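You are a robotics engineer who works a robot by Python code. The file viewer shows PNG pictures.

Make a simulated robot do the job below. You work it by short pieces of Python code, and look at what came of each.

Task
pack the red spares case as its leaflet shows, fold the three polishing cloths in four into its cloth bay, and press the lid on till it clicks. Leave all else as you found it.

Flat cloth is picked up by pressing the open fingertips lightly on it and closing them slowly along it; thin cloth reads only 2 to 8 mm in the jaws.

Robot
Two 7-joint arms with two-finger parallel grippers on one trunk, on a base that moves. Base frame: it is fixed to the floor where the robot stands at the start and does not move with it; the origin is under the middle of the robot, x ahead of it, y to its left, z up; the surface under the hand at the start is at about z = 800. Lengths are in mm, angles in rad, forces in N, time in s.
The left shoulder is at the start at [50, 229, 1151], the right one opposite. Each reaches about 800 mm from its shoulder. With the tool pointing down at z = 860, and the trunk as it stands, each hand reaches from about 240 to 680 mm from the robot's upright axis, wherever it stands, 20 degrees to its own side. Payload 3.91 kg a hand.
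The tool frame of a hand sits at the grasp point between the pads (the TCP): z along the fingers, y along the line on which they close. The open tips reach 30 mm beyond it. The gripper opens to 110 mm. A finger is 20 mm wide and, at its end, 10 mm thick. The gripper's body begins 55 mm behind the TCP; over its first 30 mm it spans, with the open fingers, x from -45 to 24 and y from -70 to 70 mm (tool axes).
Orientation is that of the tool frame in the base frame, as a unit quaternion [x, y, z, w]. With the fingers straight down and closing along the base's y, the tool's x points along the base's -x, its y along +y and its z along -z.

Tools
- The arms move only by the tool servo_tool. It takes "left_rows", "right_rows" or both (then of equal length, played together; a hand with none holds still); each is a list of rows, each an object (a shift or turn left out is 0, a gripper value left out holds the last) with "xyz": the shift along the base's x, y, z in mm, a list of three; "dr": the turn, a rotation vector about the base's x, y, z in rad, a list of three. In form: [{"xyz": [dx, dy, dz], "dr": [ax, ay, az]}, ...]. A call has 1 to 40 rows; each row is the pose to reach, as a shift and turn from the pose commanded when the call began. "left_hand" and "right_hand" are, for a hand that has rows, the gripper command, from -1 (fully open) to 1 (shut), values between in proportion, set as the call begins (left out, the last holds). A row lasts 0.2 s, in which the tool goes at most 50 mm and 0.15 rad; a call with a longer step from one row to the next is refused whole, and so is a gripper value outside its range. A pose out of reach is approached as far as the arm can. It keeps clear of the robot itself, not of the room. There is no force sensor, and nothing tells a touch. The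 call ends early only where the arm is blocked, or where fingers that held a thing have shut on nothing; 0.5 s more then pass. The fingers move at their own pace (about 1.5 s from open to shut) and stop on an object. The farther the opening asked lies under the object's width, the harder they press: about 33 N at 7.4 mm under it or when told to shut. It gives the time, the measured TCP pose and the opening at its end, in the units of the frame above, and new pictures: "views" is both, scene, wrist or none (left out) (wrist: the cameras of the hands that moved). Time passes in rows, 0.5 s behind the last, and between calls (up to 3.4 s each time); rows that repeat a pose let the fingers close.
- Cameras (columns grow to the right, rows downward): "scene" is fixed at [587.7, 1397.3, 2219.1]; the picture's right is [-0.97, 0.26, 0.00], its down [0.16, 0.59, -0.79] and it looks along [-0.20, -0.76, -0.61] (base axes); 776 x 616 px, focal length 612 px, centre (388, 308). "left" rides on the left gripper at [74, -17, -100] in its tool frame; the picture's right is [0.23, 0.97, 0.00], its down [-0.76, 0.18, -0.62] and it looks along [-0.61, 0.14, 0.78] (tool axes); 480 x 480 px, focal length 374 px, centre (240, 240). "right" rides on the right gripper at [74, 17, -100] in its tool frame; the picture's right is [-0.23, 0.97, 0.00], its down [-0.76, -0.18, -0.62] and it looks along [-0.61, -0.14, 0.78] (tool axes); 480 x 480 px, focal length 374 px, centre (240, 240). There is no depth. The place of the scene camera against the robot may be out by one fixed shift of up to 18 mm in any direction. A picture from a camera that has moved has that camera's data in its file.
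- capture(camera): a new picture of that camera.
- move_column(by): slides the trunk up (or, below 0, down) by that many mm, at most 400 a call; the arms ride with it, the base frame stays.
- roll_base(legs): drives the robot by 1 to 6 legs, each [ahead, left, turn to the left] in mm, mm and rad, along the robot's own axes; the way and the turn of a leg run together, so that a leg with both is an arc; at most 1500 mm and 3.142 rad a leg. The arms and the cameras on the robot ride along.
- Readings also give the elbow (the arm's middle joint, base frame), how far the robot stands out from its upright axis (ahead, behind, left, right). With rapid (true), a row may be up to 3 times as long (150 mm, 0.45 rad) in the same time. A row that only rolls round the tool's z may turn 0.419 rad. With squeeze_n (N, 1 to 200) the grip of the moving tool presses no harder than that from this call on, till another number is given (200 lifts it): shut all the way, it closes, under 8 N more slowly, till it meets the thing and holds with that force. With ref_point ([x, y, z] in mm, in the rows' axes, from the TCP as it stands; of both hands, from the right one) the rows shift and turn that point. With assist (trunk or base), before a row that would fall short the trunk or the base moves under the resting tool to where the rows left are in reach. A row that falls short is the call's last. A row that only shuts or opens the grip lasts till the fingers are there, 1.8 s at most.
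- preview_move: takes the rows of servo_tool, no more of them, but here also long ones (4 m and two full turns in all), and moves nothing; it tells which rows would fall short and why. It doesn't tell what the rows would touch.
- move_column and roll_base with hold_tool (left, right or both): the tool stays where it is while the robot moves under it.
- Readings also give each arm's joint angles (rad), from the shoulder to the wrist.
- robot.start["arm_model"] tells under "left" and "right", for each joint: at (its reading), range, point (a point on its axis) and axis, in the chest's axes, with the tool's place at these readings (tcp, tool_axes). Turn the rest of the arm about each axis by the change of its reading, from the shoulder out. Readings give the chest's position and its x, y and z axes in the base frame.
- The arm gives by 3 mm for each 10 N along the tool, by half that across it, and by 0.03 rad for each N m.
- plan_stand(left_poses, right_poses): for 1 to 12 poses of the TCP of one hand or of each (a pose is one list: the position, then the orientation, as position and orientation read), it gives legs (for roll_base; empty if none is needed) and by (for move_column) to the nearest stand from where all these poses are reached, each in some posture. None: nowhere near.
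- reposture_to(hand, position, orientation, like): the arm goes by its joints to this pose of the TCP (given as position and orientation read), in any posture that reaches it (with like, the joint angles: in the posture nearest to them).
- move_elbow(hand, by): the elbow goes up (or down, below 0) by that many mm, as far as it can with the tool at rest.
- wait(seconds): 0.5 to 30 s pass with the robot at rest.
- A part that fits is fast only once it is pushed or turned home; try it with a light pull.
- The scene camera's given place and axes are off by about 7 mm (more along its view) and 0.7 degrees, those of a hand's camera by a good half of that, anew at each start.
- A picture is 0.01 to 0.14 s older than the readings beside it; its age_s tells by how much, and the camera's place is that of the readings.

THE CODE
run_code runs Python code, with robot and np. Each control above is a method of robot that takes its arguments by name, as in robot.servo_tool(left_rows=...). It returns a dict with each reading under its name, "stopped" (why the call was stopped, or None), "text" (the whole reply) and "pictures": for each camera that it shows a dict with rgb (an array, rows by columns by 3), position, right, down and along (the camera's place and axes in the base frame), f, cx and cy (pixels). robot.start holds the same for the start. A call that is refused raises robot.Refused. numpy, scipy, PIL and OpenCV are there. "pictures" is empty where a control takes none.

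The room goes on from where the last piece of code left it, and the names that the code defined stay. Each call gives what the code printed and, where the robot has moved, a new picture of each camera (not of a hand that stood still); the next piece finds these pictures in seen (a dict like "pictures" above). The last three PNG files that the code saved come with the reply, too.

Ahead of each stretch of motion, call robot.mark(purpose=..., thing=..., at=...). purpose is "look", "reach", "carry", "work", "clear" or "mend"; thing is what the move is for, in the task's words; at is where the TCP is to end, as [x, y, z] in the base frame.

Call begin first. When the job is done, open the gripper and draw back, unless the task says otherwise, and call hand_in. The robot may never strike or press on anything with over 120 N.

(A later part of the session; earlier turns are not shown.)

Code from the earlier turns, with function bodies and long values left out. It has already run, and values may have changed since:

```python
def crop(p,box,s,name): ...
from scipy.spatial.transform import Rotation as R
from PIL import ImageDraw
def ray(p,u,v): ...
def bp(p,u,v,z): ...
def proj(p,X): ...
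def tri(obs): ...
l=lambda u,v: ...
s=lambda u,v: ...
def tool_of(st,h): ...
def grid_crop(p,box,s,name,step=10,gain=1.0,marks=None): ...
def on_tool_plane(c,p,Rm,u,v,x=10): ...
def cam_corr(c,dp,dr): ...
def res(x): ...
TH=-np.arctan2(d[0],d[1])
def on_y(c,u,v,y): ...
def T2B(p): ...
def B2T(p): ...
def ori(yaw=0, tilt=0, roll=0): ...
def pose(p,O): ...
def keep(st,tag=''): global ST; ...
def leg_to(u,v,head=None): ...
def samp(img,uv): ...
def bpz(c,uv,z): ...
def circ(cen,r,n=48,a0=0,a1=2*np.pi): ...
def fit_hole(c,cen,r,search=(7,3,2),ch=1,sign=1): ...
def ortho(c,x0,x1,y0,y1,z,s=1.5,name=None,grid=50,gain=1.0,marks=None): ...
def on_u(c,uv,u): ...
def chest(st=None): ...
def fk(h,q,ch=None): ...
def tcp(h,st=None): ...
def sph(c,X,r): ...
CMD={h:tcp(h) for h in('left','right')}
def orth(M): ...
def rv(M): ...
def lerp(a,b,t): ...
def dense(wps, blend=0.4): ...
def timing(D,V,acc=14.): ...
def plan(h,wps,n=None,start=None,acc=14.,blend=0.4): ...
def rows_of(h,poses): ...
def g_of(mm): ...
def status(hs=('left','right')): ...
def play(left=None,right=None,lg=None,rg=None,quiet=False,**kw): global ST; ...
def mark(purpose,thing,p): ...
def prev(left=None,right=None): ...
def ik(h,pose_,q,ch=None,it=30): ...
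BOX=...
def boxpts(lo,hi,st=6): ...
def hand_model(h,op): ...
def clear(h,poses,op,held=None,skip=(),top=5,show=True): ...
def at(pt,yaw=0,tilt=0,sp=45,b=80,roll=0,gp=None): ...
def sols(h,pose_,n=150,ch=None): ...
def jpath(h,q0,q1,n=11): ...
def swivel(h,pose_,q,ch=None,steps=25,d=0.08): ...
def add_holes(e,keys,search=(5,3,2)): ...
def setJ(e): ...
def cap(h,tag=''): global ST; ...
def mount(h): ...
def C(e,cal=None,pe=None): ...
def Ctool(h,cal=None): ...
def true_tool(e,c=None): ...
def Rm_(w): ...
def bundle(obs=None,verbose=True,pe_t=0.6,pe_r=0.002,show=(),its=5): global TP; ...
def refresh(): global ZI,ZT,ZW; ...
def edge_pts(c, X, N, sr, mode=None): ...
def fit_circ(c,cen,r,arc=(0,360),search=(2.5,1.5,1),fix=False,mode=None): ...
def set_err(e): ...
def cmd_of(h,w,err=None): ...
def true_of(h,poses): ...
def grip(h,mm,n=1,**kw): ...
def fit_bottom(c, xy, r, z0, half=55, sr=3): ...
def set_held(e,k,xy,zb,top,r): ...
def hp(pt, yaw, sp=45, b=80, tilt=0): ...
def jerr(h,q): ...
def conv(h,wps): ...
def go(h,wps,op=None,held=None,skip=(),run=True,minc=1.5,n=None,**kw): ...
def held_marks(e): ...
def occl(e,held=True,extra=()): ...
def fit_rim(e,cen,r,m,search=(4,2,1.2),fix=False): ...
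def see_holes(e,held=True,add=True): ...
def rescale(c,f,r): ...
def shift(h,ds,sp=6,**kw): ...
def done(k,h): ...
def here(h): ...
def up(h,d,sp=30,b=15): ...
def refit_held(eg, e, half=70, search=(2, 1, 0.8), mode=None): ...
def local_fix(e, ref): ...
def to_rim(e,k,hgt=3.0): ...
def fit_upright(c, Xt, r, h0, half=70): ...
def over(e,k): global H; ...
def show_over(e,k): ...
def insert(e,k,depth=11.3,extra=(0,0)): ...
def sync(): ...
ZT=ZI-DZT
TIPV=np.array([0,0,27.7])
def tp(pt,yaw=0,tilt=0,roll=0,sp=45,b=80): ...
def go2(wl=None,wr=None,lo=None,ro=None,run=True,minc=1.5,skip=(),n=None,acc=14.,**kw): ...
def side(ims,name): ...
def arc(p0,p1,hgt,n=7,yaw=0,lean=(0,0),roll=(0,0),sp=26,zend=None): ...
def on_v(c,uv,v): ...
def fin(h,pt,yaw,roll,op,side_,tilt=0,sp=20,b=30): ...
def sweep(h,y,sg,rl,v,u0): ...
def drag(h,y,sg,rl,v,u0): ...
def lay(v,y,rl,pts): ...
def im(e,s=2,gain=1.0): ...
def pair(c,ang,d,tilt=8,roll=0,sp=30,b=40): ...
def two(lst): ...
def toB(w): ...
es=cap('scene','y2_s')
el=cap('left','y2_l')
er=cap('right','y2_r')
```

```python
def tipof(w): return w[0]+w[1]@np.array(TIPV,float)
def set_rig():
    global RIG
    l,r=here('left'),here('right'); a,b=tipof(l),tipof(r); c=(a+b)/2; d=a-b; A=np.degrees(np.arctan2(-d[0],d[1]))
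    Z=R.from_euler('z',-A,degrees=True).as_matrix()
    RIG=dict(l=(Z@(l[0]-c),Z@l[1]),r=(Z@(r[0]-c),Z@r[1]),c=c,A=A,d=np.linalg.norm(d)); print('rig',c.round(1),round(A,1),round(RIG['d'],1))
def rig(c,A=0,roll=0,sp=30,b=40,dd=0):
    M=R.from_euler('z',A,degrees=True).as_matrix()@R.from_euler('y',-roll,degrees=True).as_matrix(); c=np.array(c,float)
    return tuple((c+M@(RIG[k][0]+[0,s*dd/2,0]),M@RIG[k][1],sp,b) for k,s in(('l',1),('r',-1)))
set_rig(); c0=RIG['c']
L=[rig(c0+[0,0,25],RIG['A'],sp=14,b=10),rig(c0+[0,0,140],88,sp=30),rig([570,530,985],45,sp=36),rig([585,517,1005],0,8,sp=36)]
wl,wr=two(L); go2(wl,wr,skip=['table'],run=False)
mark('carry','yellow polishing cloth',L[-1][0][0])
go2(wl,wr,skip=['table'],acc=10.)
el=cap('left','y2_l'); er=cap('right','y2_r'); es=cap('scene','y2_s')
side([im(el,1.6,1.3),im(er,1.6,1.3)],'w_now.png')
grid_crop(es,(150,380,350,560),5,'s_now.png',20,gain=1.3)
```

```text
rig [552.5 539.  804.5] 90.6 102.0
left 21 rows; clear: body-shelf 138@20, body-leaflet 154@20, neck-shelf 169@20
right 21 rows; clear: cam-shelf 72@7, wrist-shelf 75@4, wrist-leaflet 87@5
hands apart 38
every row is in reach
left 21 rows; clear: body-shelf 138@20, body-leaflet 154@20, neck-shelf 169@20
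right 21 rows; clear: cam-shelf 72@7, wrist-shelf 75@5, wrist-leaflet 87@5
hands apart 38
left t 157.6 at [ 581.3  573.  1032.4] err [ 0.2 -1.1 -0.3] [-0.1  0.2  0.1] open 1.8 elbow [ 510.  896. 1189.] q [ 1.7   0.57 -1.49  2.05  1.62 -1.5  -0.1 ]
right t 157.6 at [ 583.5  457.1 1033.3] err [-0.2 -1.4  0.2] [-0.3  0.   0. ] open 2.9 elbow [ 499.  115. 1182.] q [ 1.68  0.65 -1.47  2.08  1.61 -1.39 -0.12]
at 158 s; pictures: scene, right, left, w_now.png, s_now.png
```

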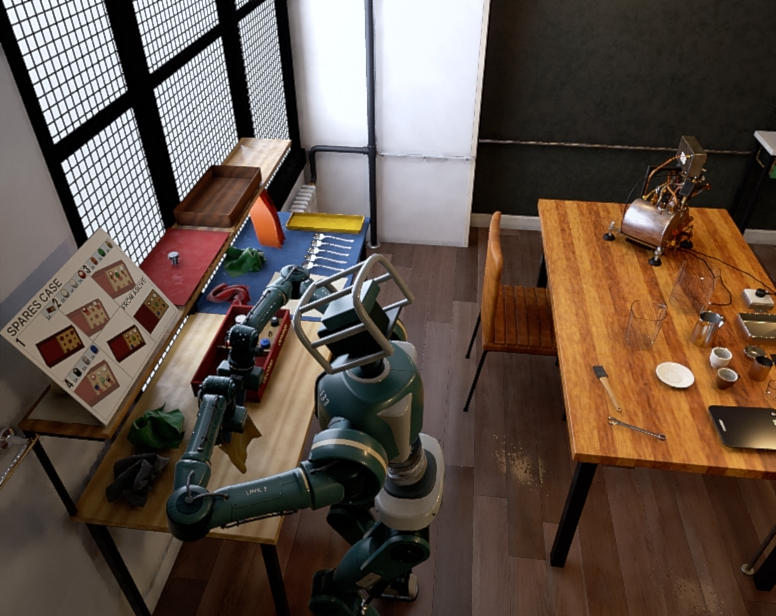

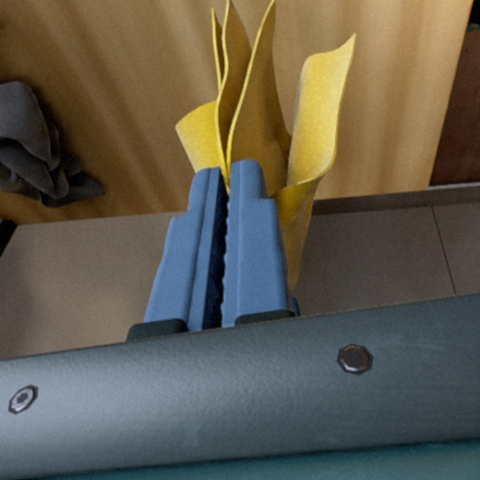

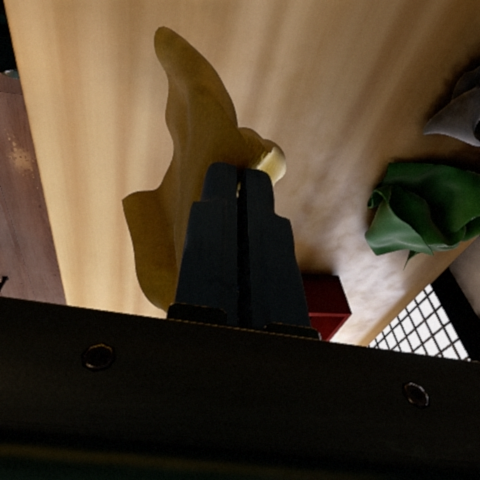

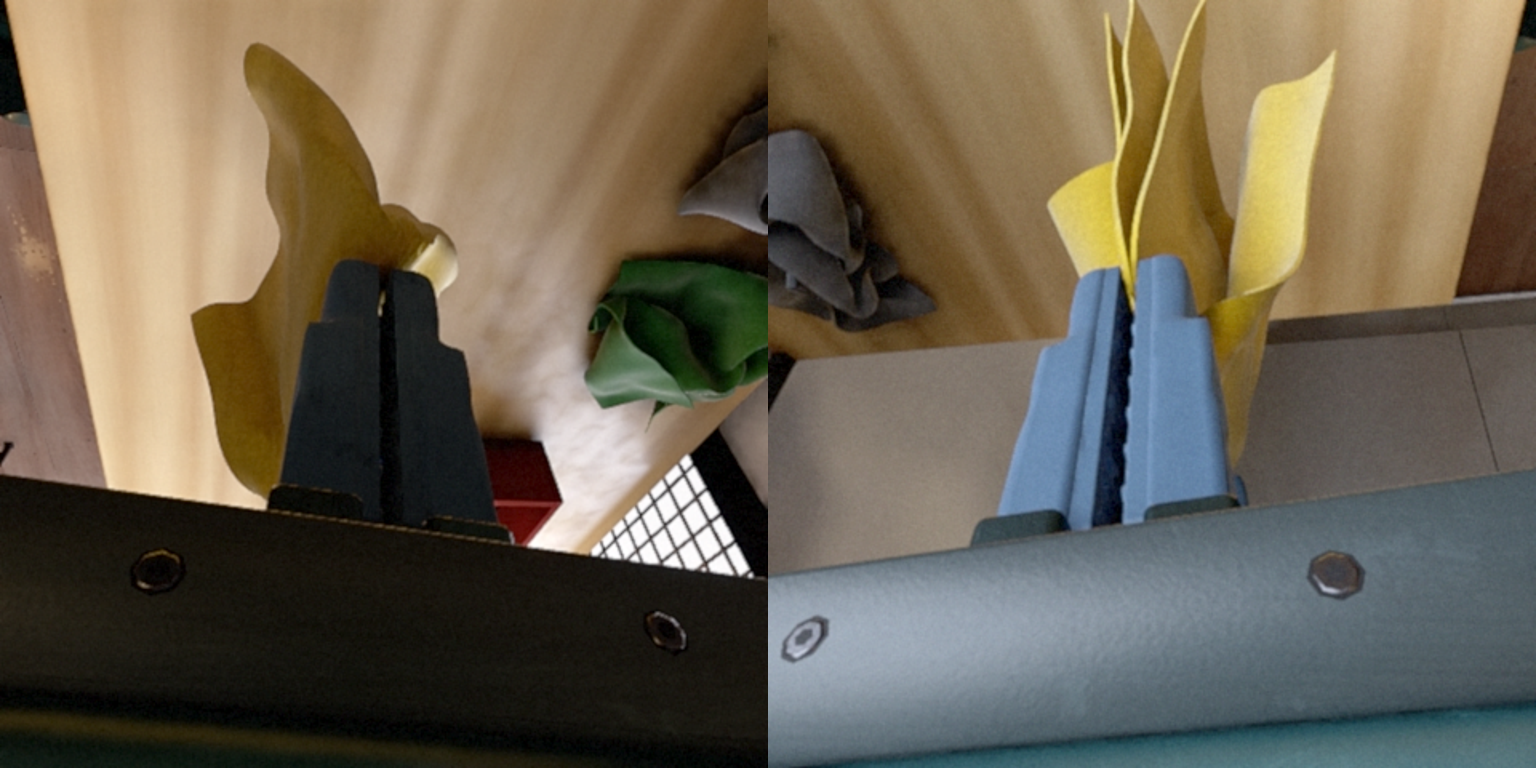

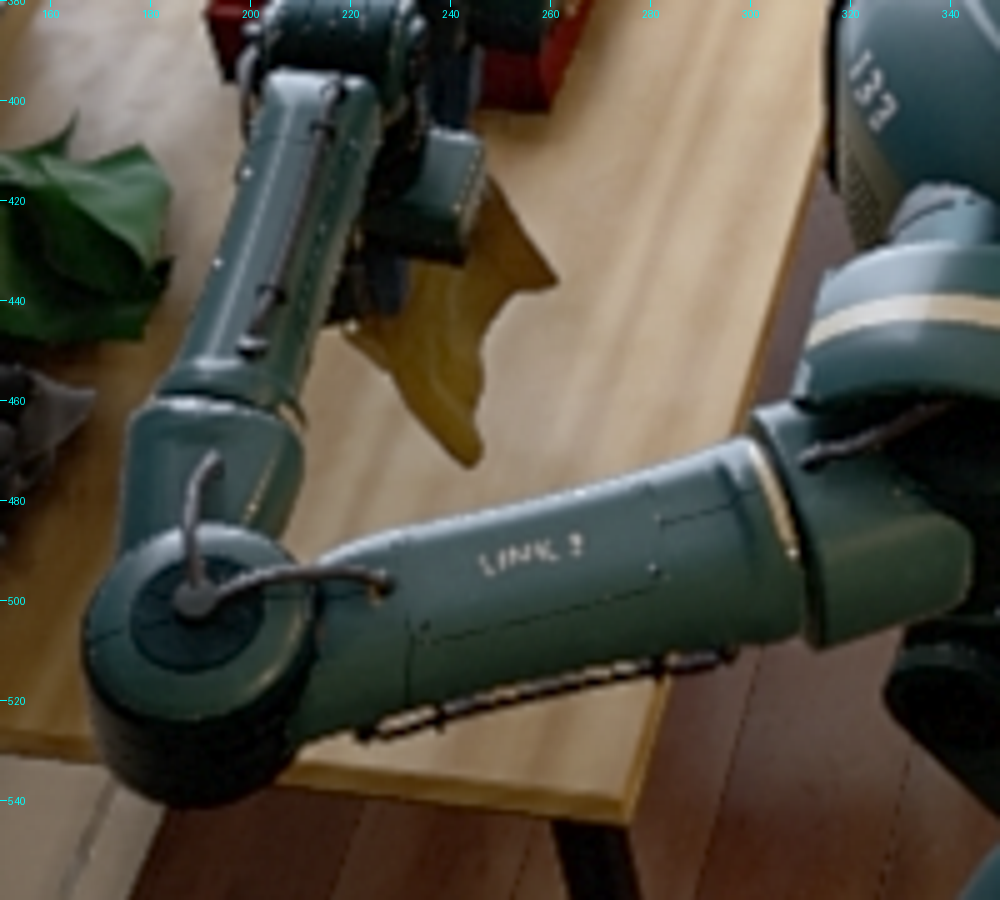

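```python
cl,cr,cs=C(el),C(er),C(es)
print(tri([(cl,160,28),(cs,243.5,473)]))
print(tri([(cr,355,35),(cs,261,436.5)]), tri([(cr,355,35),(cl,123,200)]))
print(tri([(cr,176,125),(cl,286,175)]))
for uv in [(213,10),(230,0),(273,0),(176,125),(215,103)]: print(uv,[bpz(cr,uv,z).round(0) for z in(880,900,950)])
for uv in [(286,175),(245,128),(275,150),(160,28)]: print(uv,[bpz(cl,uv,z).round(0) for z in(880,900,950,980)])
side([grid_crop(el,(100,0,320,330),3.2,None,50,gain=1.7),grid_crop(er,(150,0,370,330),3.2,None,50,gain=1.2)],'w_now.png')
```

```text
(array([552.90002277, 581.45114673, 889.80762664]), [array([ 1.9, -1.9]), array([ 0.4, -0.4])])
(array([534.40938409, 469.02559662, 905.14171837]), [array([-5.3,  3. ]), array([ 1. , -0.1])]) (array([532.82741478, 466.95201386, 907.11166942]), [array([-1.7,  0.2]), array([-1.2, -0. ])])
(array([644.72192229, 504.74169102, 905.87489272]), [array([-2.7,  1.1]), array([-2.4, -1. ])])
(213, 10) [array([606., 453., 880.]), array([601., 445., 900.]), array([588., 426., 950.])]
(230, 0) [array([595., 449., 880.]), array([591., 442., 900.]), array([581., 424., 950.])]
(273, 0) [array([572., 454., 880.]), array([570., 446., 900.]), array([565., 427., 950.])]
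(176, 125) [array([655., 522., 880.]), array([645., 508., 900.]), array([622., 474., 950.])]
(215, 103) [array([621., 509., 880.]), array([615., 497., 900.]), array([599., 465., 950.])]
(286, 175) [array([658., 485., 880.]), array([649., 500., 900.]), array([627., 537., 950.]), array([614., 559., 980.])]
(245, 128) [array([615., 522., 880.]), array([610., 533., 900.]), array([597., 562., 950.]), array([589., 580., 980.])]
(275, 150) [array([642., 507., 880.]), array([635., 520., 900.]), array([616., 552., 950.]), array([605., 571., 980.])]
(160, 28) [array([552., 577., 880.]), array([552., 584., 900.]), array([552., 601., 950.]), array([553., 612., 980.])]
at 158 s; pictures: w_now.png
```

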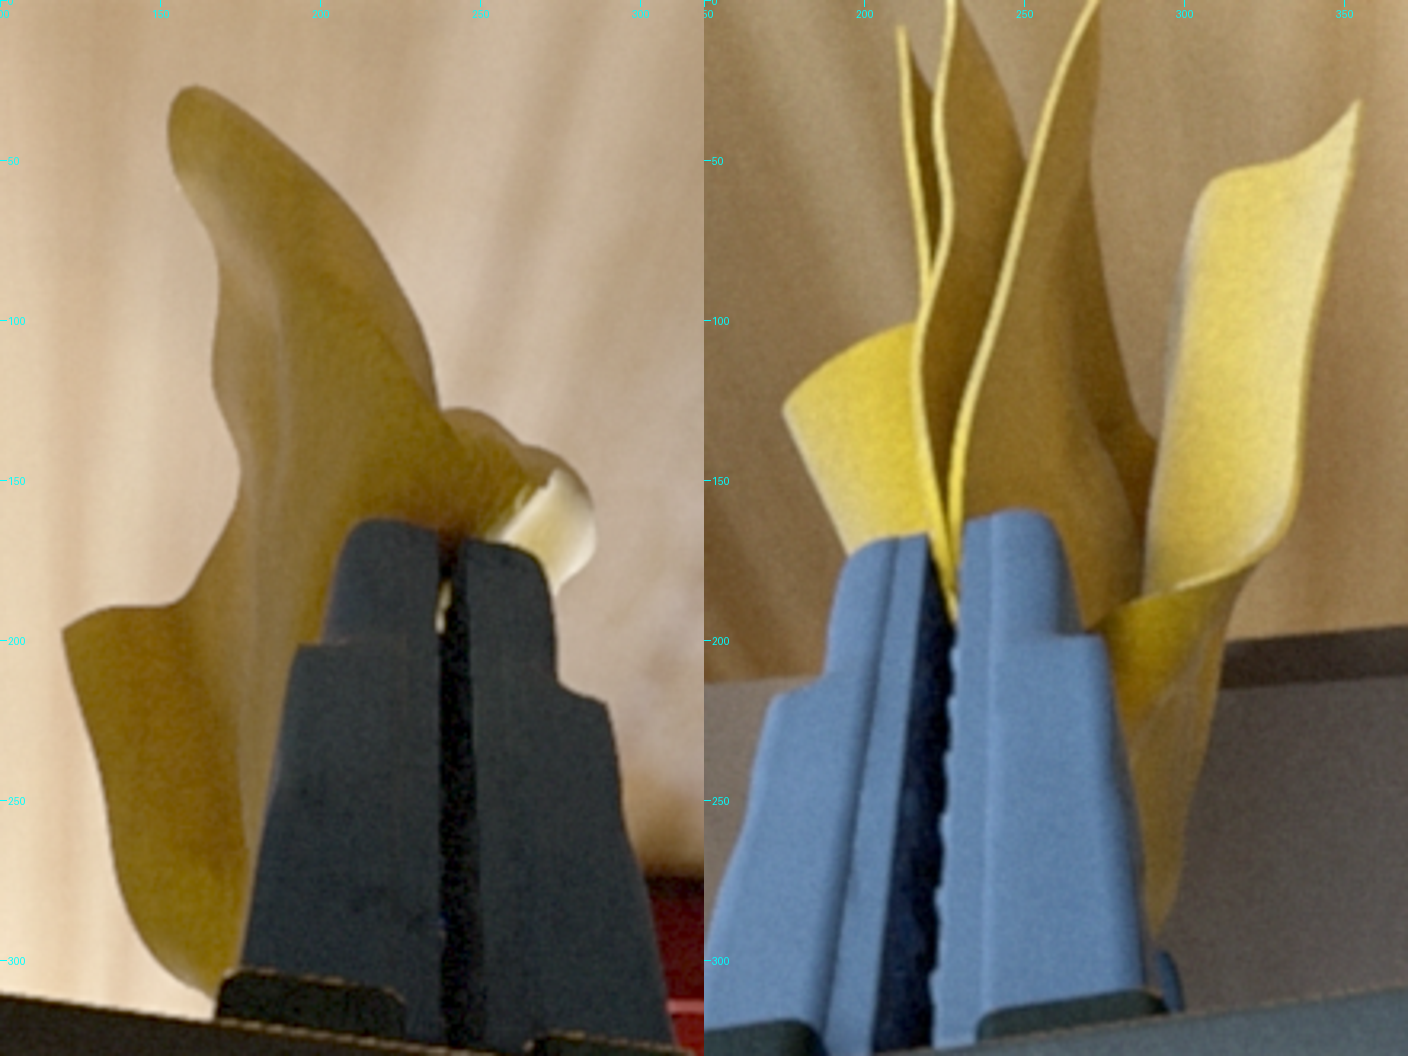

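```python
mark('carry','yellow polishing cloth',[620,230,1032])
print(leg_to(228,175))
ST=robot.roll_base(legs=[leg_to(228,175)]); print(ST['stopped']); sync(); status()
x,y,h_=ST['robot x, y, heading']; print(B2T([x,y,0]),np.degrees(h_-TH))
el=cap('left','y3_l'); er=cap('right','y3_r'); es=cap('scene','y3_s')
def case_lines(z=None):
    lo=BOX['wF'][0]; hi=BOX['wB'][1]; zt=hi[2]; u0,u1,v0,v1=lo[0],hi[0],lo[1],hi[1]
    rect=lambda a,b,c,d,z:np.array([[a,c,z],[a,d,z],[b,d,z],[b,c,z],[a,c,z]])
    return [rect(u0,u1,v0,v1,zt),rect(u0+8,u1-8,v0+8,v1-8,zt),rect(u0+8,u1-8,61,v1-8,809)]
def overlay(e,lines,s=1.6,gain=1.3,col=(0,255,255)):
    I=im(e,s,gain); d=ImageDraw.Draw(I); c=C(e)
    for Ln in lines:
        for a,b in zip(Ln,Ln[1:]):
            X=np.linspace(a,b,40); ok=(X-c['position'])@c['along']>20
            for q in proj(c,X[ok])*s: d.ellipse([q[0]-1,q[1]-1,q[0]+1,q[1]+1],fill=col)
    return I
print(C(el).keys())
side([overlay(el,case_lines()),overlay(er,case_lines())],'w_now.png')
```

```text
[37.30890357140336, -341.8888346444071, -0.004203916013793663]
None
left t 161.9 at [ 618.9  229.  1032.7] err [0. 0. 0.] [0. 0. 0.] open 1.8 elbow [ 549.  553. 1190.] q [ 1.71  0.57 -1.49  2.05  1.62 -1.5  -0.1 ]
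right t 161.9 at [ 621.5  113.5 1033.2] err [0. 0. 0.] [0. 0. 0.] open 2.9 elbow [ 536. -228. 1182.] q [ 1.68  0.65 -1.47  2.08  1.61 -1.39 -0.12]
[227.63387811 175.52623034   0.        ] 0.011683526965508145
dict_keys(['position', 'right', 'down', 'along', 'f', 'cx', 'cy', 'rgb', 'name'])
at 163 s; pictures: scene, right, left, w_now.png
```

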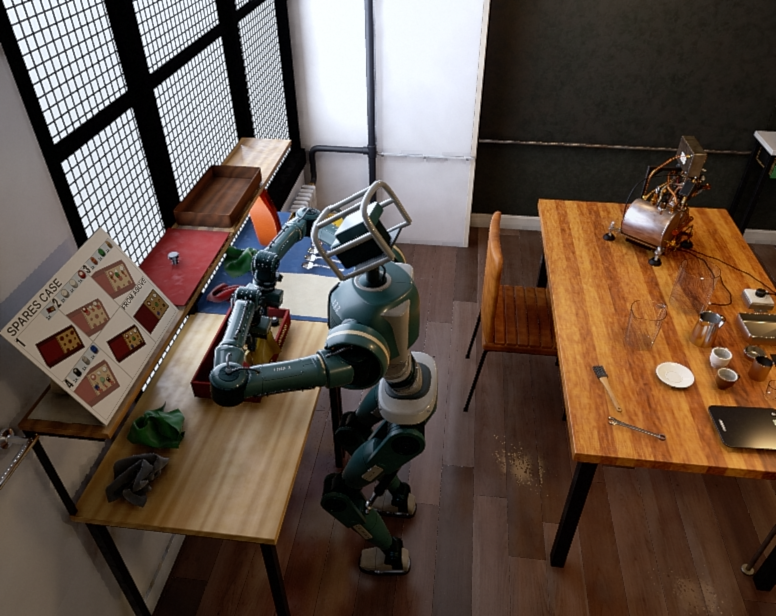

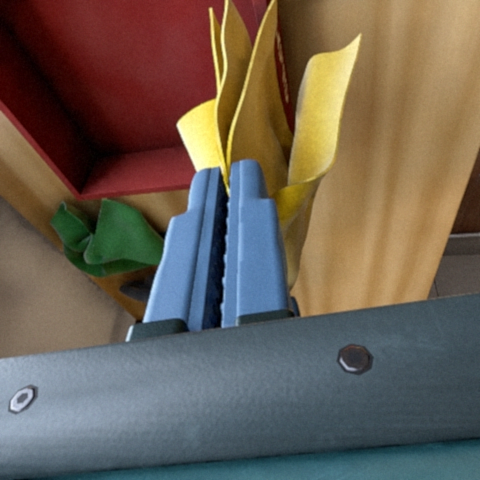

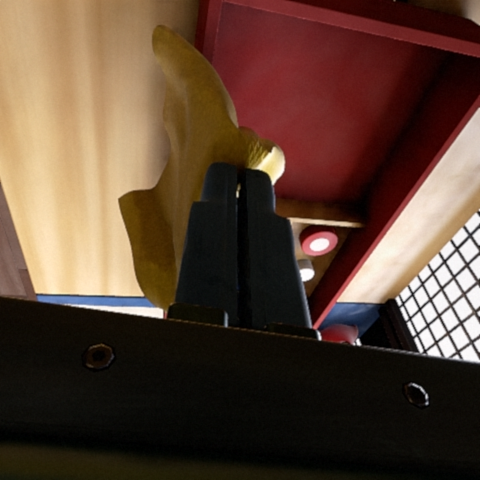

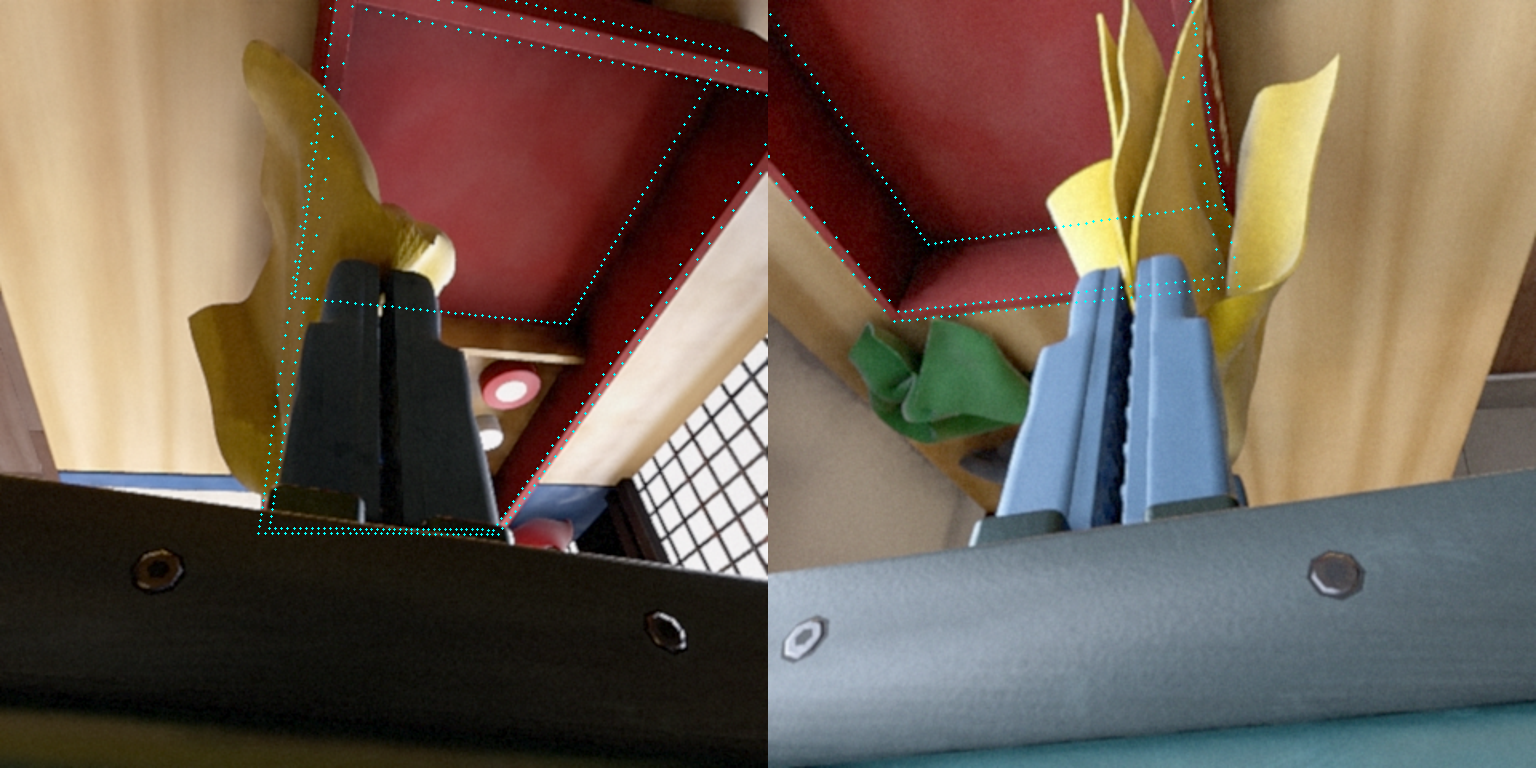

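```python
L=[rig([705,152,996],0,16,sp=36),rig([772,144,962],0,25,sp=26),rig([802,143,938],0,28,sp=14)]
wl,wr=two(L); go2(wl,wr,skip=['table'],run=False)
mark('carry','yellow polishing cloth',L[-1][0][0])
go2(wl,wr,skip=['table'],acc=8.,minc=12)
el=cap('left','y4_l'); er=cap('right','y4_r'); es=cap('scene','y4_s')
side([overlay(el,case_lines()),overlay(er,case_lines())],'w_now.png')
```

```text
left 9 rows; clear: body-shelf 28@4, neck-shelf 30@8, wrist-shelf 34@8
right 9 rows; clear: body-shelf 25@4, neck-shelf 31@8, wrist-shelf 33@8
hands apart 47
every row is in reach
left 10 rows; clear: body-shelf 28@4, neck-shelf 30@9, wrist-shelf 34@9
right 10 rows; clear: body-shelf 26@4, neck-shelf 31@9, wrist-shelf 33@9
hands apart 47
left t 165.4 at [788.7 201.4 962.5] err [-0.6  0.7 -0.4] [-0.  0.  0.] open 1.8 elbow [ 574.  500. 1149.] q [ 1.57  0.39 -1.64  1.59  1.14 -1.21 -0.31]
right t 165.4 at [791.3  84.3 963.5] err [-0.5  1.1 -0.2] [-0.2 -0.2 -0.3] open 2.9 elbow [ 543. -218. 1135.] q [ 1.51  0.61 -1.58  1.69  1.18 -1.08 -0.45]
at 166 s; pictures: scene, right, left, w_now.png
```

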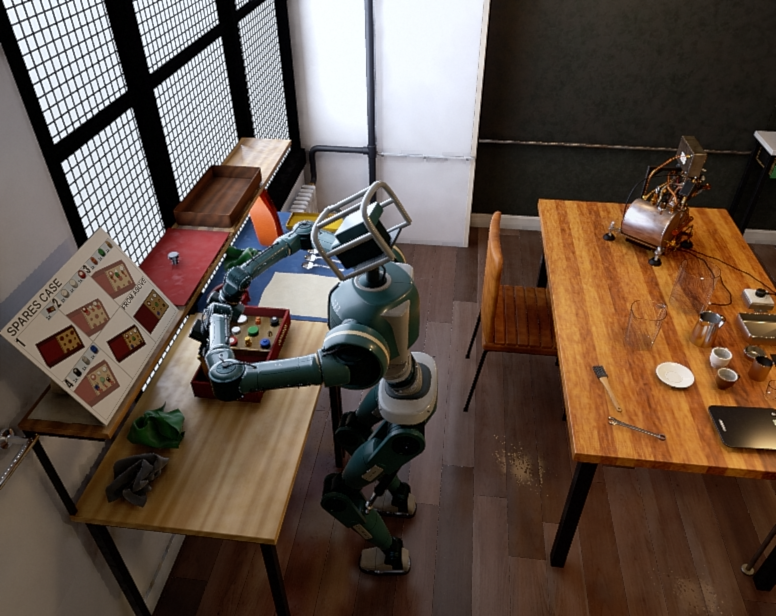

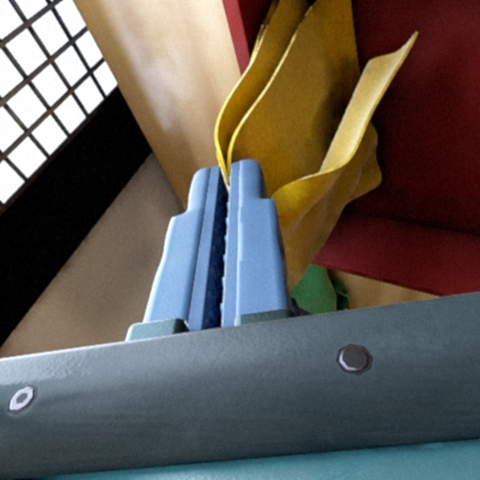

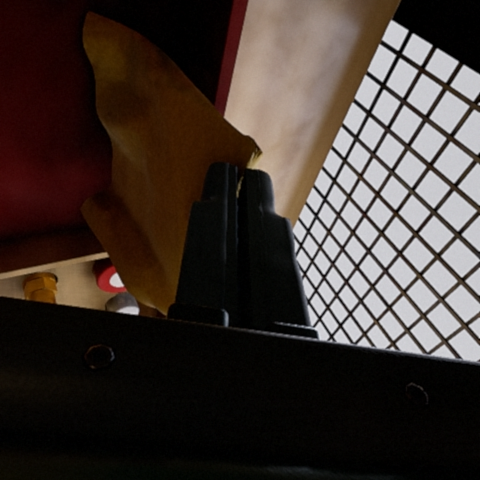

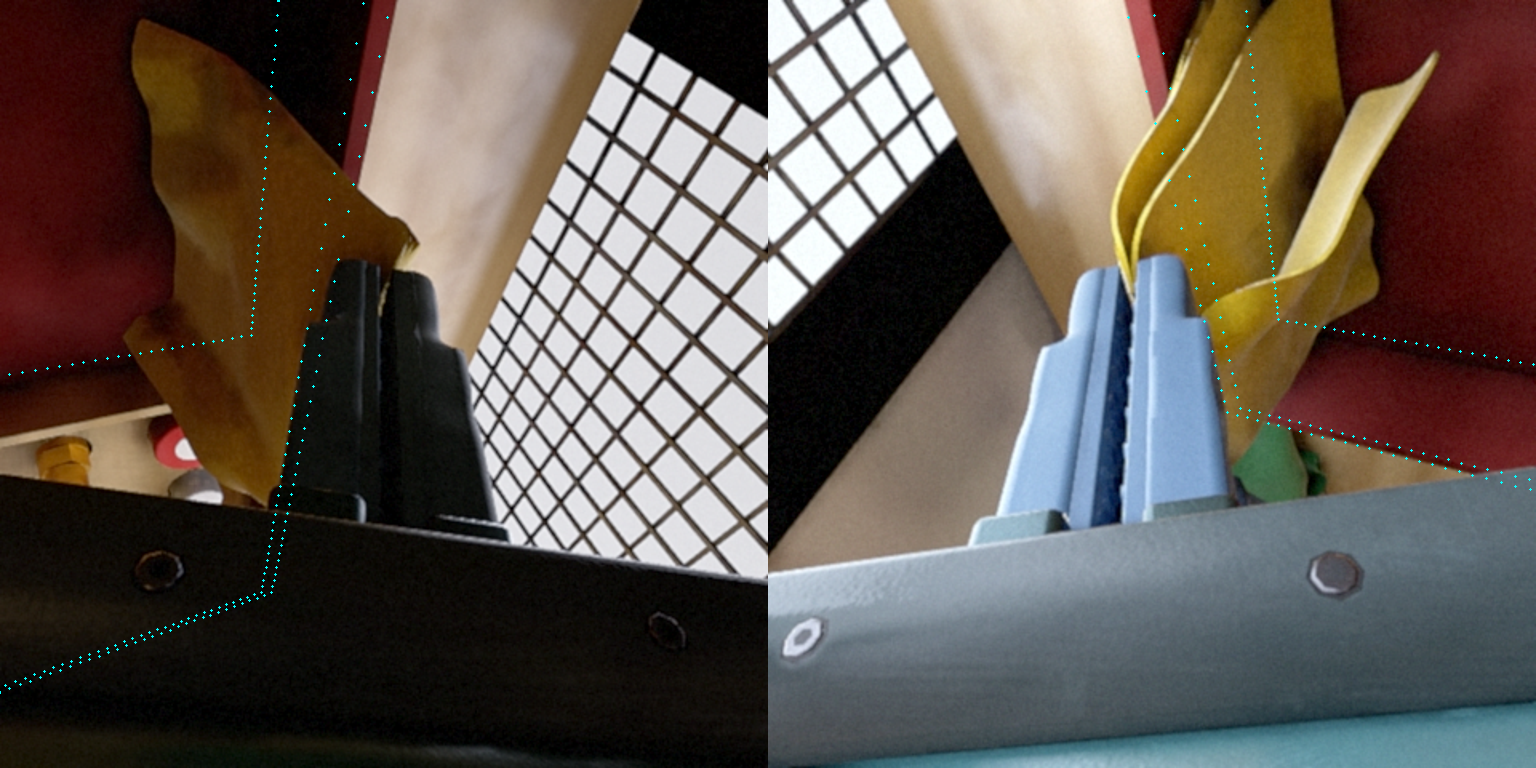

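```python
L=[rig([776,143,926],0,27,sp=16),rig([735,143,909],0,24,sp=18),rig([698,143,889],0,18,sp=18)]
wl,wr=two(L)
mark('carry','yellow polishing cloth',[643,200,848])
go2(wl,wr,skip=['table'],acc=8.,minc=12)
el=cap('left','y5_l'); er=cap('right','y5_r'); es=cap('scene','y5_s')
side([im(el,1.6,1.7),im(er,1.6,1.2)],'w_now.png')
```

```text
left 8 rows; clear: neck-shelf 38@0, wrist-shelf 42@0, finger-wL 47@7
right 8 rows; clear: neck-shelf 39@0, wrist-shelf 41@0, finger-div 47@7
hands apart 47
left t 168.7 at [688.8 201.  915.5] err [-1.1  0.6 -0. ] [-0.2 -0.   0.2] open 1.8 elbow [ 566.  520. 1128.] q [ 1.5   0.46 -1.67  1.86  1.17 -1.28 -0.11]
right t 168.7 at [692.4  84.6 915.7] err [-0.2  0.8 -0.4] [-0.2 -0.2 -0.1] open 2.9 elbow [ 525. -243. 1119.] q [ 1.45  0.71 -1.63  1.97  1.18 -1.14 -0.26]
at 169 s; pictures: scene, right, left, w_now.png
```

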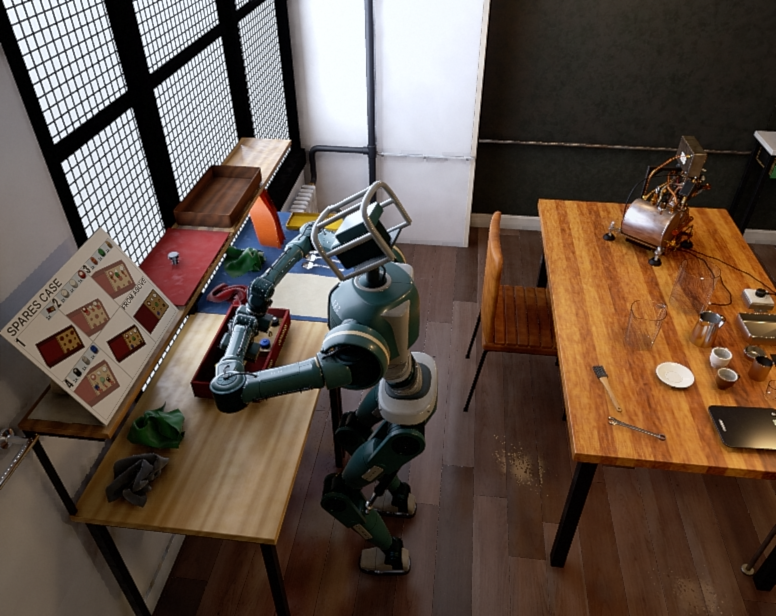

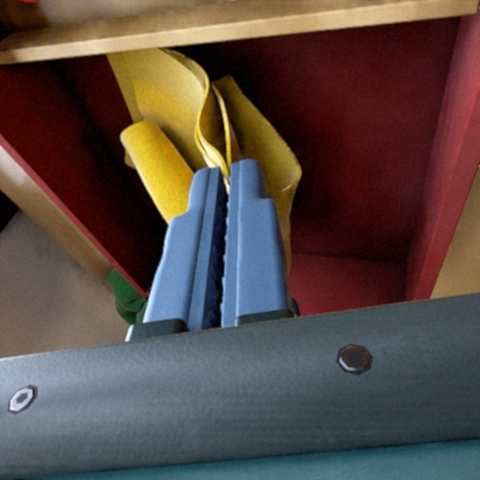

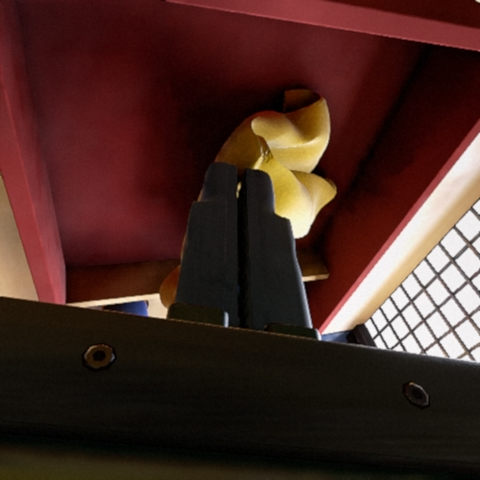

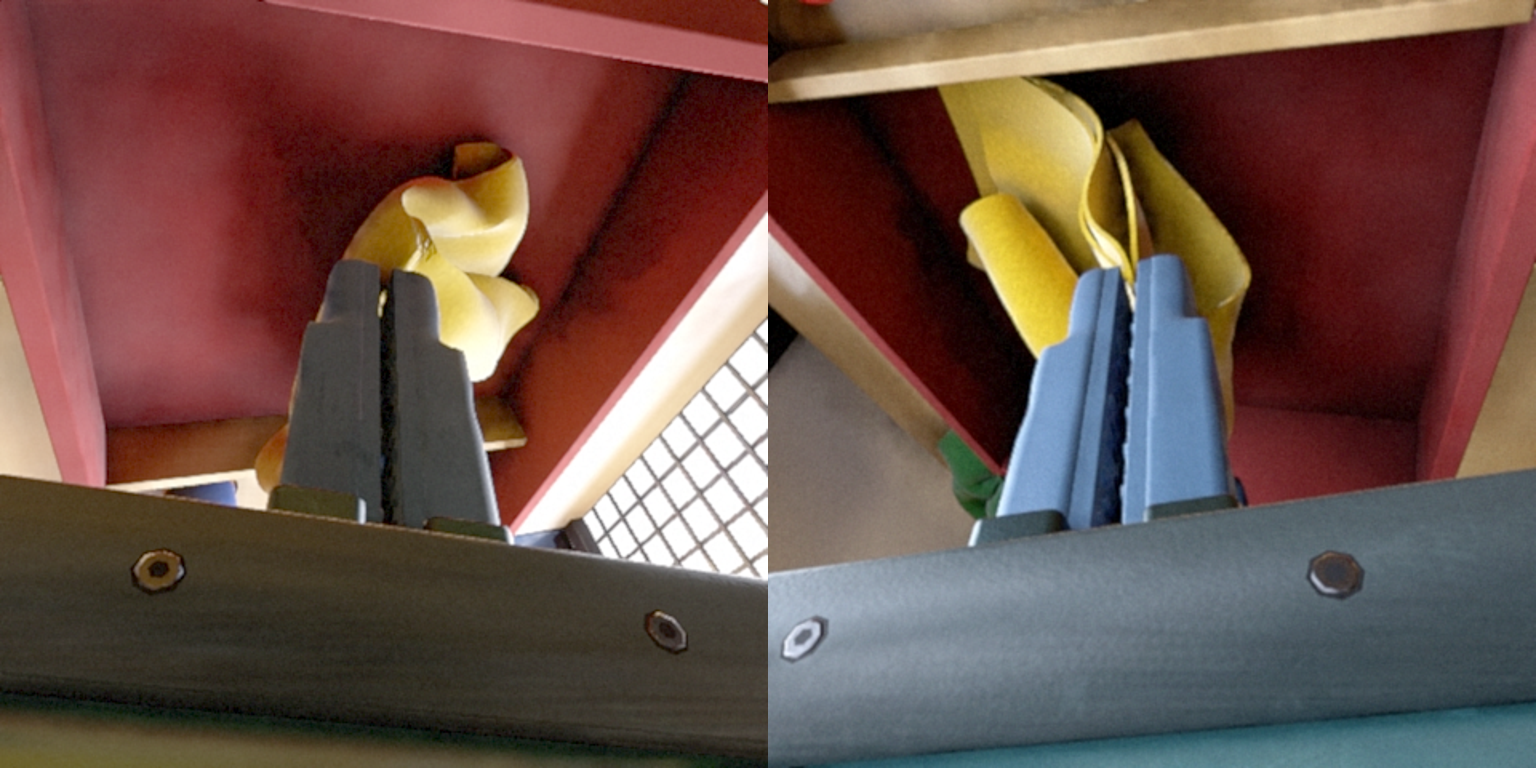

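```python
side([grid_crop(el,(140,60,360,330),4,None,20,gain=1.4),grid_crop(er,(90,30,320,300),4,None,20,gain=1.2)],'w_now.png')
cl,cr,cs=C(el),C(er),C(es)
for uv in [(285,90),(315,90),(328,110),(253,122),(336,187),(300,237),(265,112)]: print('L',uv,[bpz(cl,uv,z).round(0) for z in(812,830,850)])
for uv in [(107,55),(160,50),(230,76),(301,172),(121,135),(145,122),(135,120)]: print('R',uv,[bpz(cr,uv,z).round(0) for z in(812,830,850)])
```

```text
L (285, 90) [array([748., 200., 812.]), array([738., 208., 830.]), array([727., 218., 850.])]
L (315, 90) [array([767., 201., 812.]), array([755., 210., 830.]), array([741., 219., 850.])]
L (328, 110) [array([781., 189., 812.]), array([767., 199., 830.]), array([752., 210., 850.])]
L (253, 122) [array([734., 179., 812.]), array([726., 190., 830.]), array([716., 202., 850.])]
L (336, 187) [array([816., 128., 812.]), array([799., 144., 830.]), array([780., 162., 850.])]
L (300, 237) [array([806.,  73., 812.]), array([790.,  94., 830.]), array([772., 118., 850.])]
L (265, 112) [array([740., 186., 812.]), array([731., 196., 830.]), array([720., 207., 850.])]
R (107, 55) [array([787.,  78., 812.]), array([772.,  69., 830.]), array([755.,  59., 850.])]
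R (160, 50) [array([754.,  78., 812.]), array([743.,  69., 830.]), array([730.,  59., 850.])]
R (230, 76) [array([721.,  95., 812.]), array([713.,  84., 830.]), array([704.,  72., 850.])]
R (301, 172) [array([691., 162., 812.]), array([687., 144., 830.]), array([681., 124., 850.])]
R (121, 135) [array([808., 131., 812.]), array([791., 116., 830.]), array([771., 100., 850.])]
R (145, 122) [array([785., 121., 812.]), array([770., 108., 830.]), array([753.,  92., 850.])]
R (135, 120) [array([791., 119., 812.]), array([775., 106., 830.]), array([758.,  91., 850.])]
at 169 s; pictures: w_now.png
```

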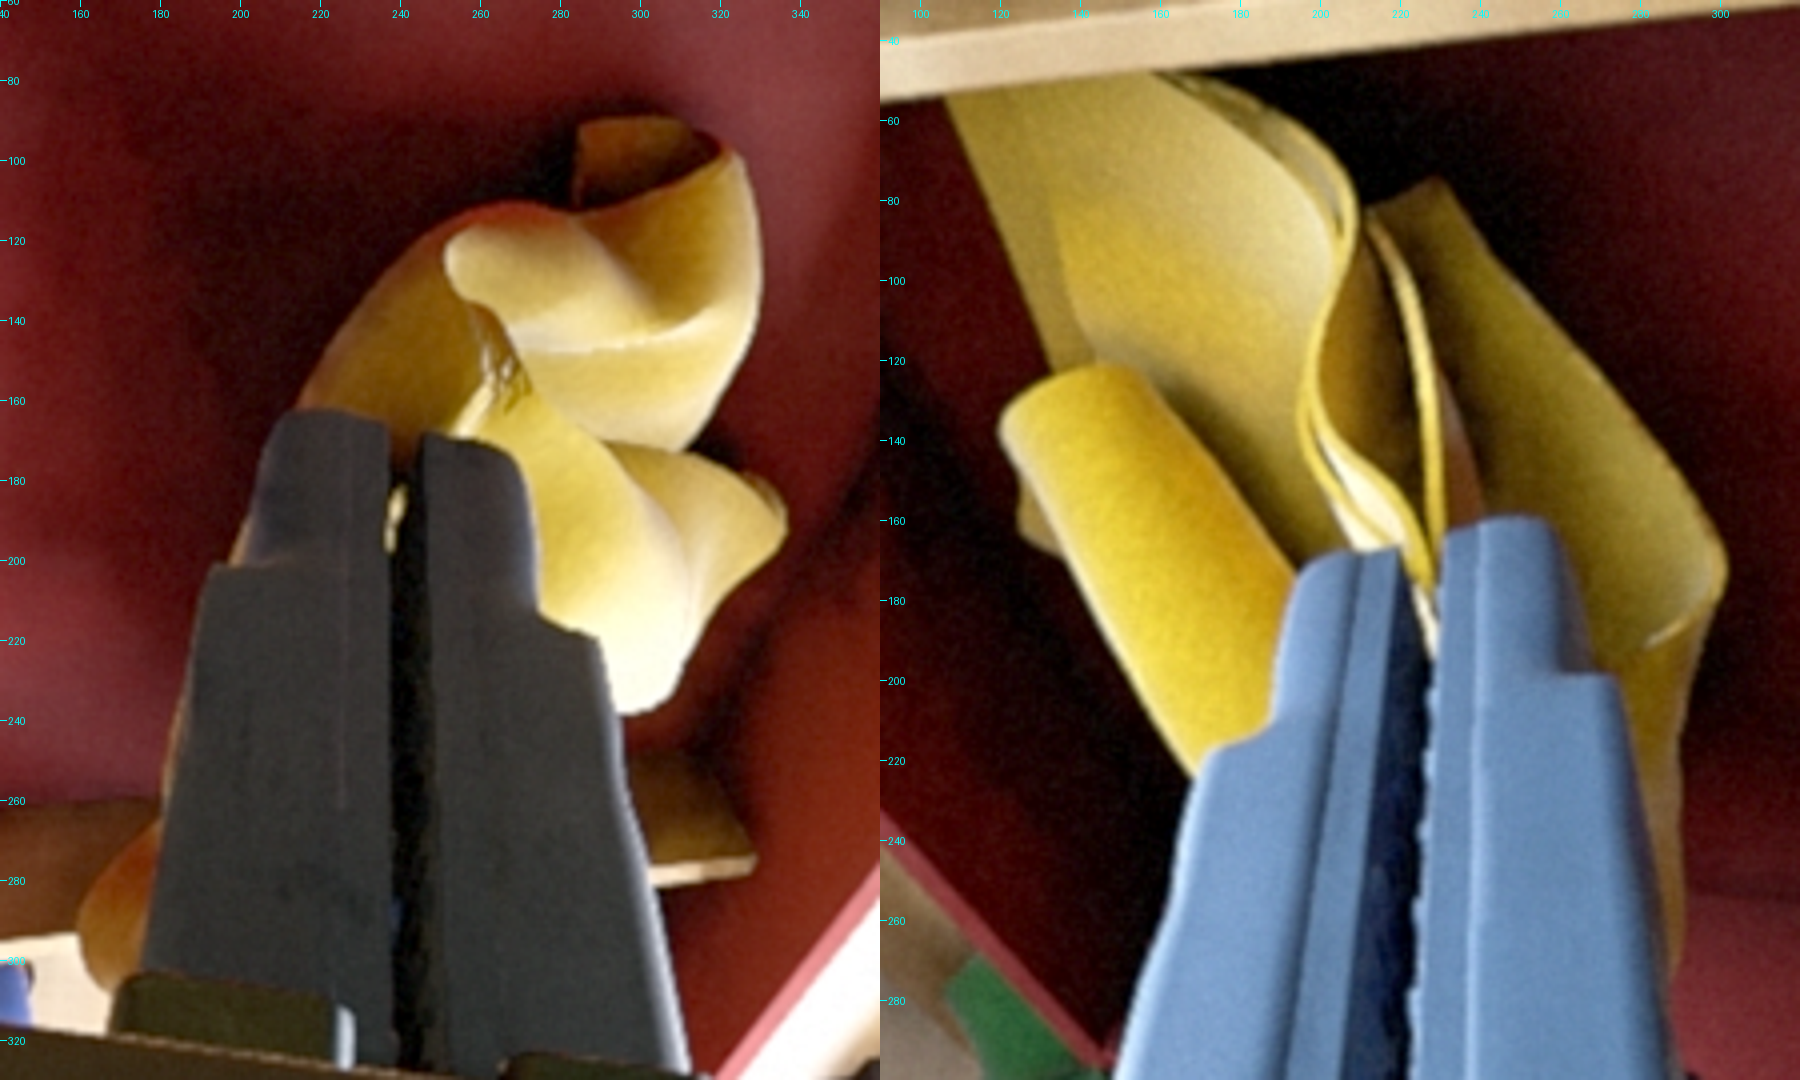

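```python
L=[rig([735,146,925],0,25,sp=26),rig([790,150,949],0,38,sp=30),rig([860,152,950],0,53,sp=30),rig([930,152,945],0,61,sp=26)]
wl,wr=two(L); pa=go2(wl,wr,skip=['table'],run=False)
# forearm check against the shelf's front edge
def armclear(h,poses):
    q=np.array(ST[h+'_joint angles']); out=[]
    for w in poses:
        q,e=ik(h,w,q); p,Q,Pj,Ax=fk(h,q); X=np.vstack([np.linspace(Pj[1],Pj[3],10),np.linspace(Pj[3],Pj[5],14)])
        m=[]
        for b in('shelf','leaflet','table'):
            lo,hi=BOX[b]; d=np.maximum(np.array(lo)-X,X-np.array(hi)); m.append(np.linalg.norm(np.maximum(d,0),axis=1).min()-48)
        out.append((min(m),e,q.copy(),Pj[3]))
    i=int(np.argmin([o[0] for o in out])); print(h,'arm clear',round(out[i][0]),'@',i,'ik err',round(max(o[1] for o in out),1),'q end',out[-1][2].round(2),'elbow',out[-1][3].round(0))
for h in pa: armclear(h,pa[h])
```

```text
left 11 rows; clear: finger-wL 50@0, wrist-shelf 51@9, body-wB 53@10
right 11 rows; clear: body-wB 50@10, body-shelf 51@4, wrist-shelf 52@9
hands apart 47
every row is in reach
left arm clear 44 @ 9 ik err 0.3 q end [ 1.47  0.32 -1.74  1.35  0.42 -0.88 -0.07] elbow [ 578.  480. 1116.]
right arm clear 44 @ 9 ik err 0.2 q end [ 1.38  0.49 -1.61  1.41  0.42 -0.7  -0.21] elbow [ 556. -184. 1095.]
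at 169 s; pictures: scene
```

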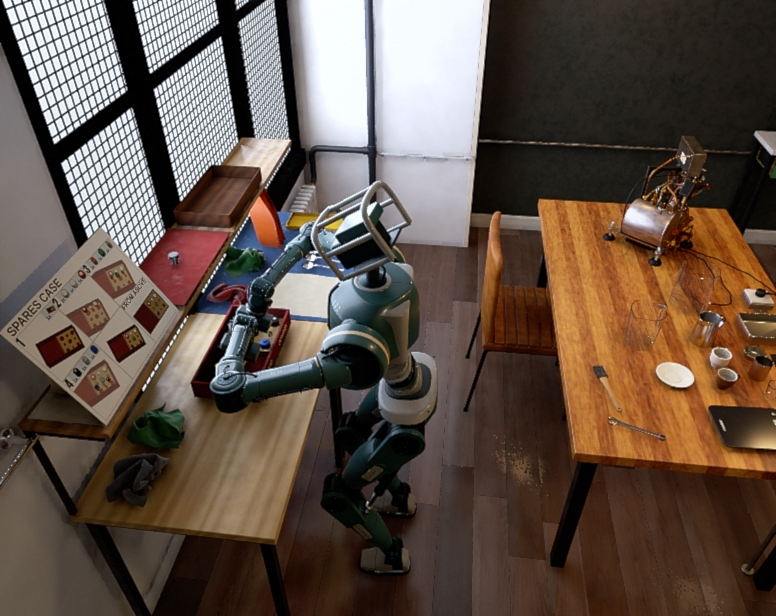

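```python
mark('mend','yellow polishing cloth',L[-1][0][0])
go2(wl,wr,skip=['table'],acc=8.,minc=20)
el=cap('left','y6_l'); er=cap('right','y6_r'); es=cap('scene','y6_s')
side([im(el,1.6,1.7),im(er,1.6,1.4)],'w_now.png')
grid_crop(es,(130,270,300,430),5,'s_now.png',20,gain=1.3)
```

```text
left 12 rows; clear: finger-wL 50@0, wrist-shelf 51@10, body-wB 53@11
right 12 rows; clear: body-wB 50@11, body-shelf 51@5, wrist-shelf 52@9
hands apart 47
left t 171.7 at [906.2 211.  959.3] err [-0.2  0.5  0.2] [0.1 0.3 0.1] open 1.8 elbow [ 578.  480. 1119.] q [ 1.48  0.32 -1.76  1.35  0.43 -0.87 -0.06]
right t 171.7 at [908.7  92.8 959.5] err [-0.2  1.4 -0.9] [-0.1 -0.1 -0.1] open 2.5 elbow [ 557. -182. 1097.] q [ 1.38  0.48 -1.62  1.41  0.42 -0.7  -0.2 ]
at 173 s; pictures: scene, right, left, w_now.png, s_now.png
```

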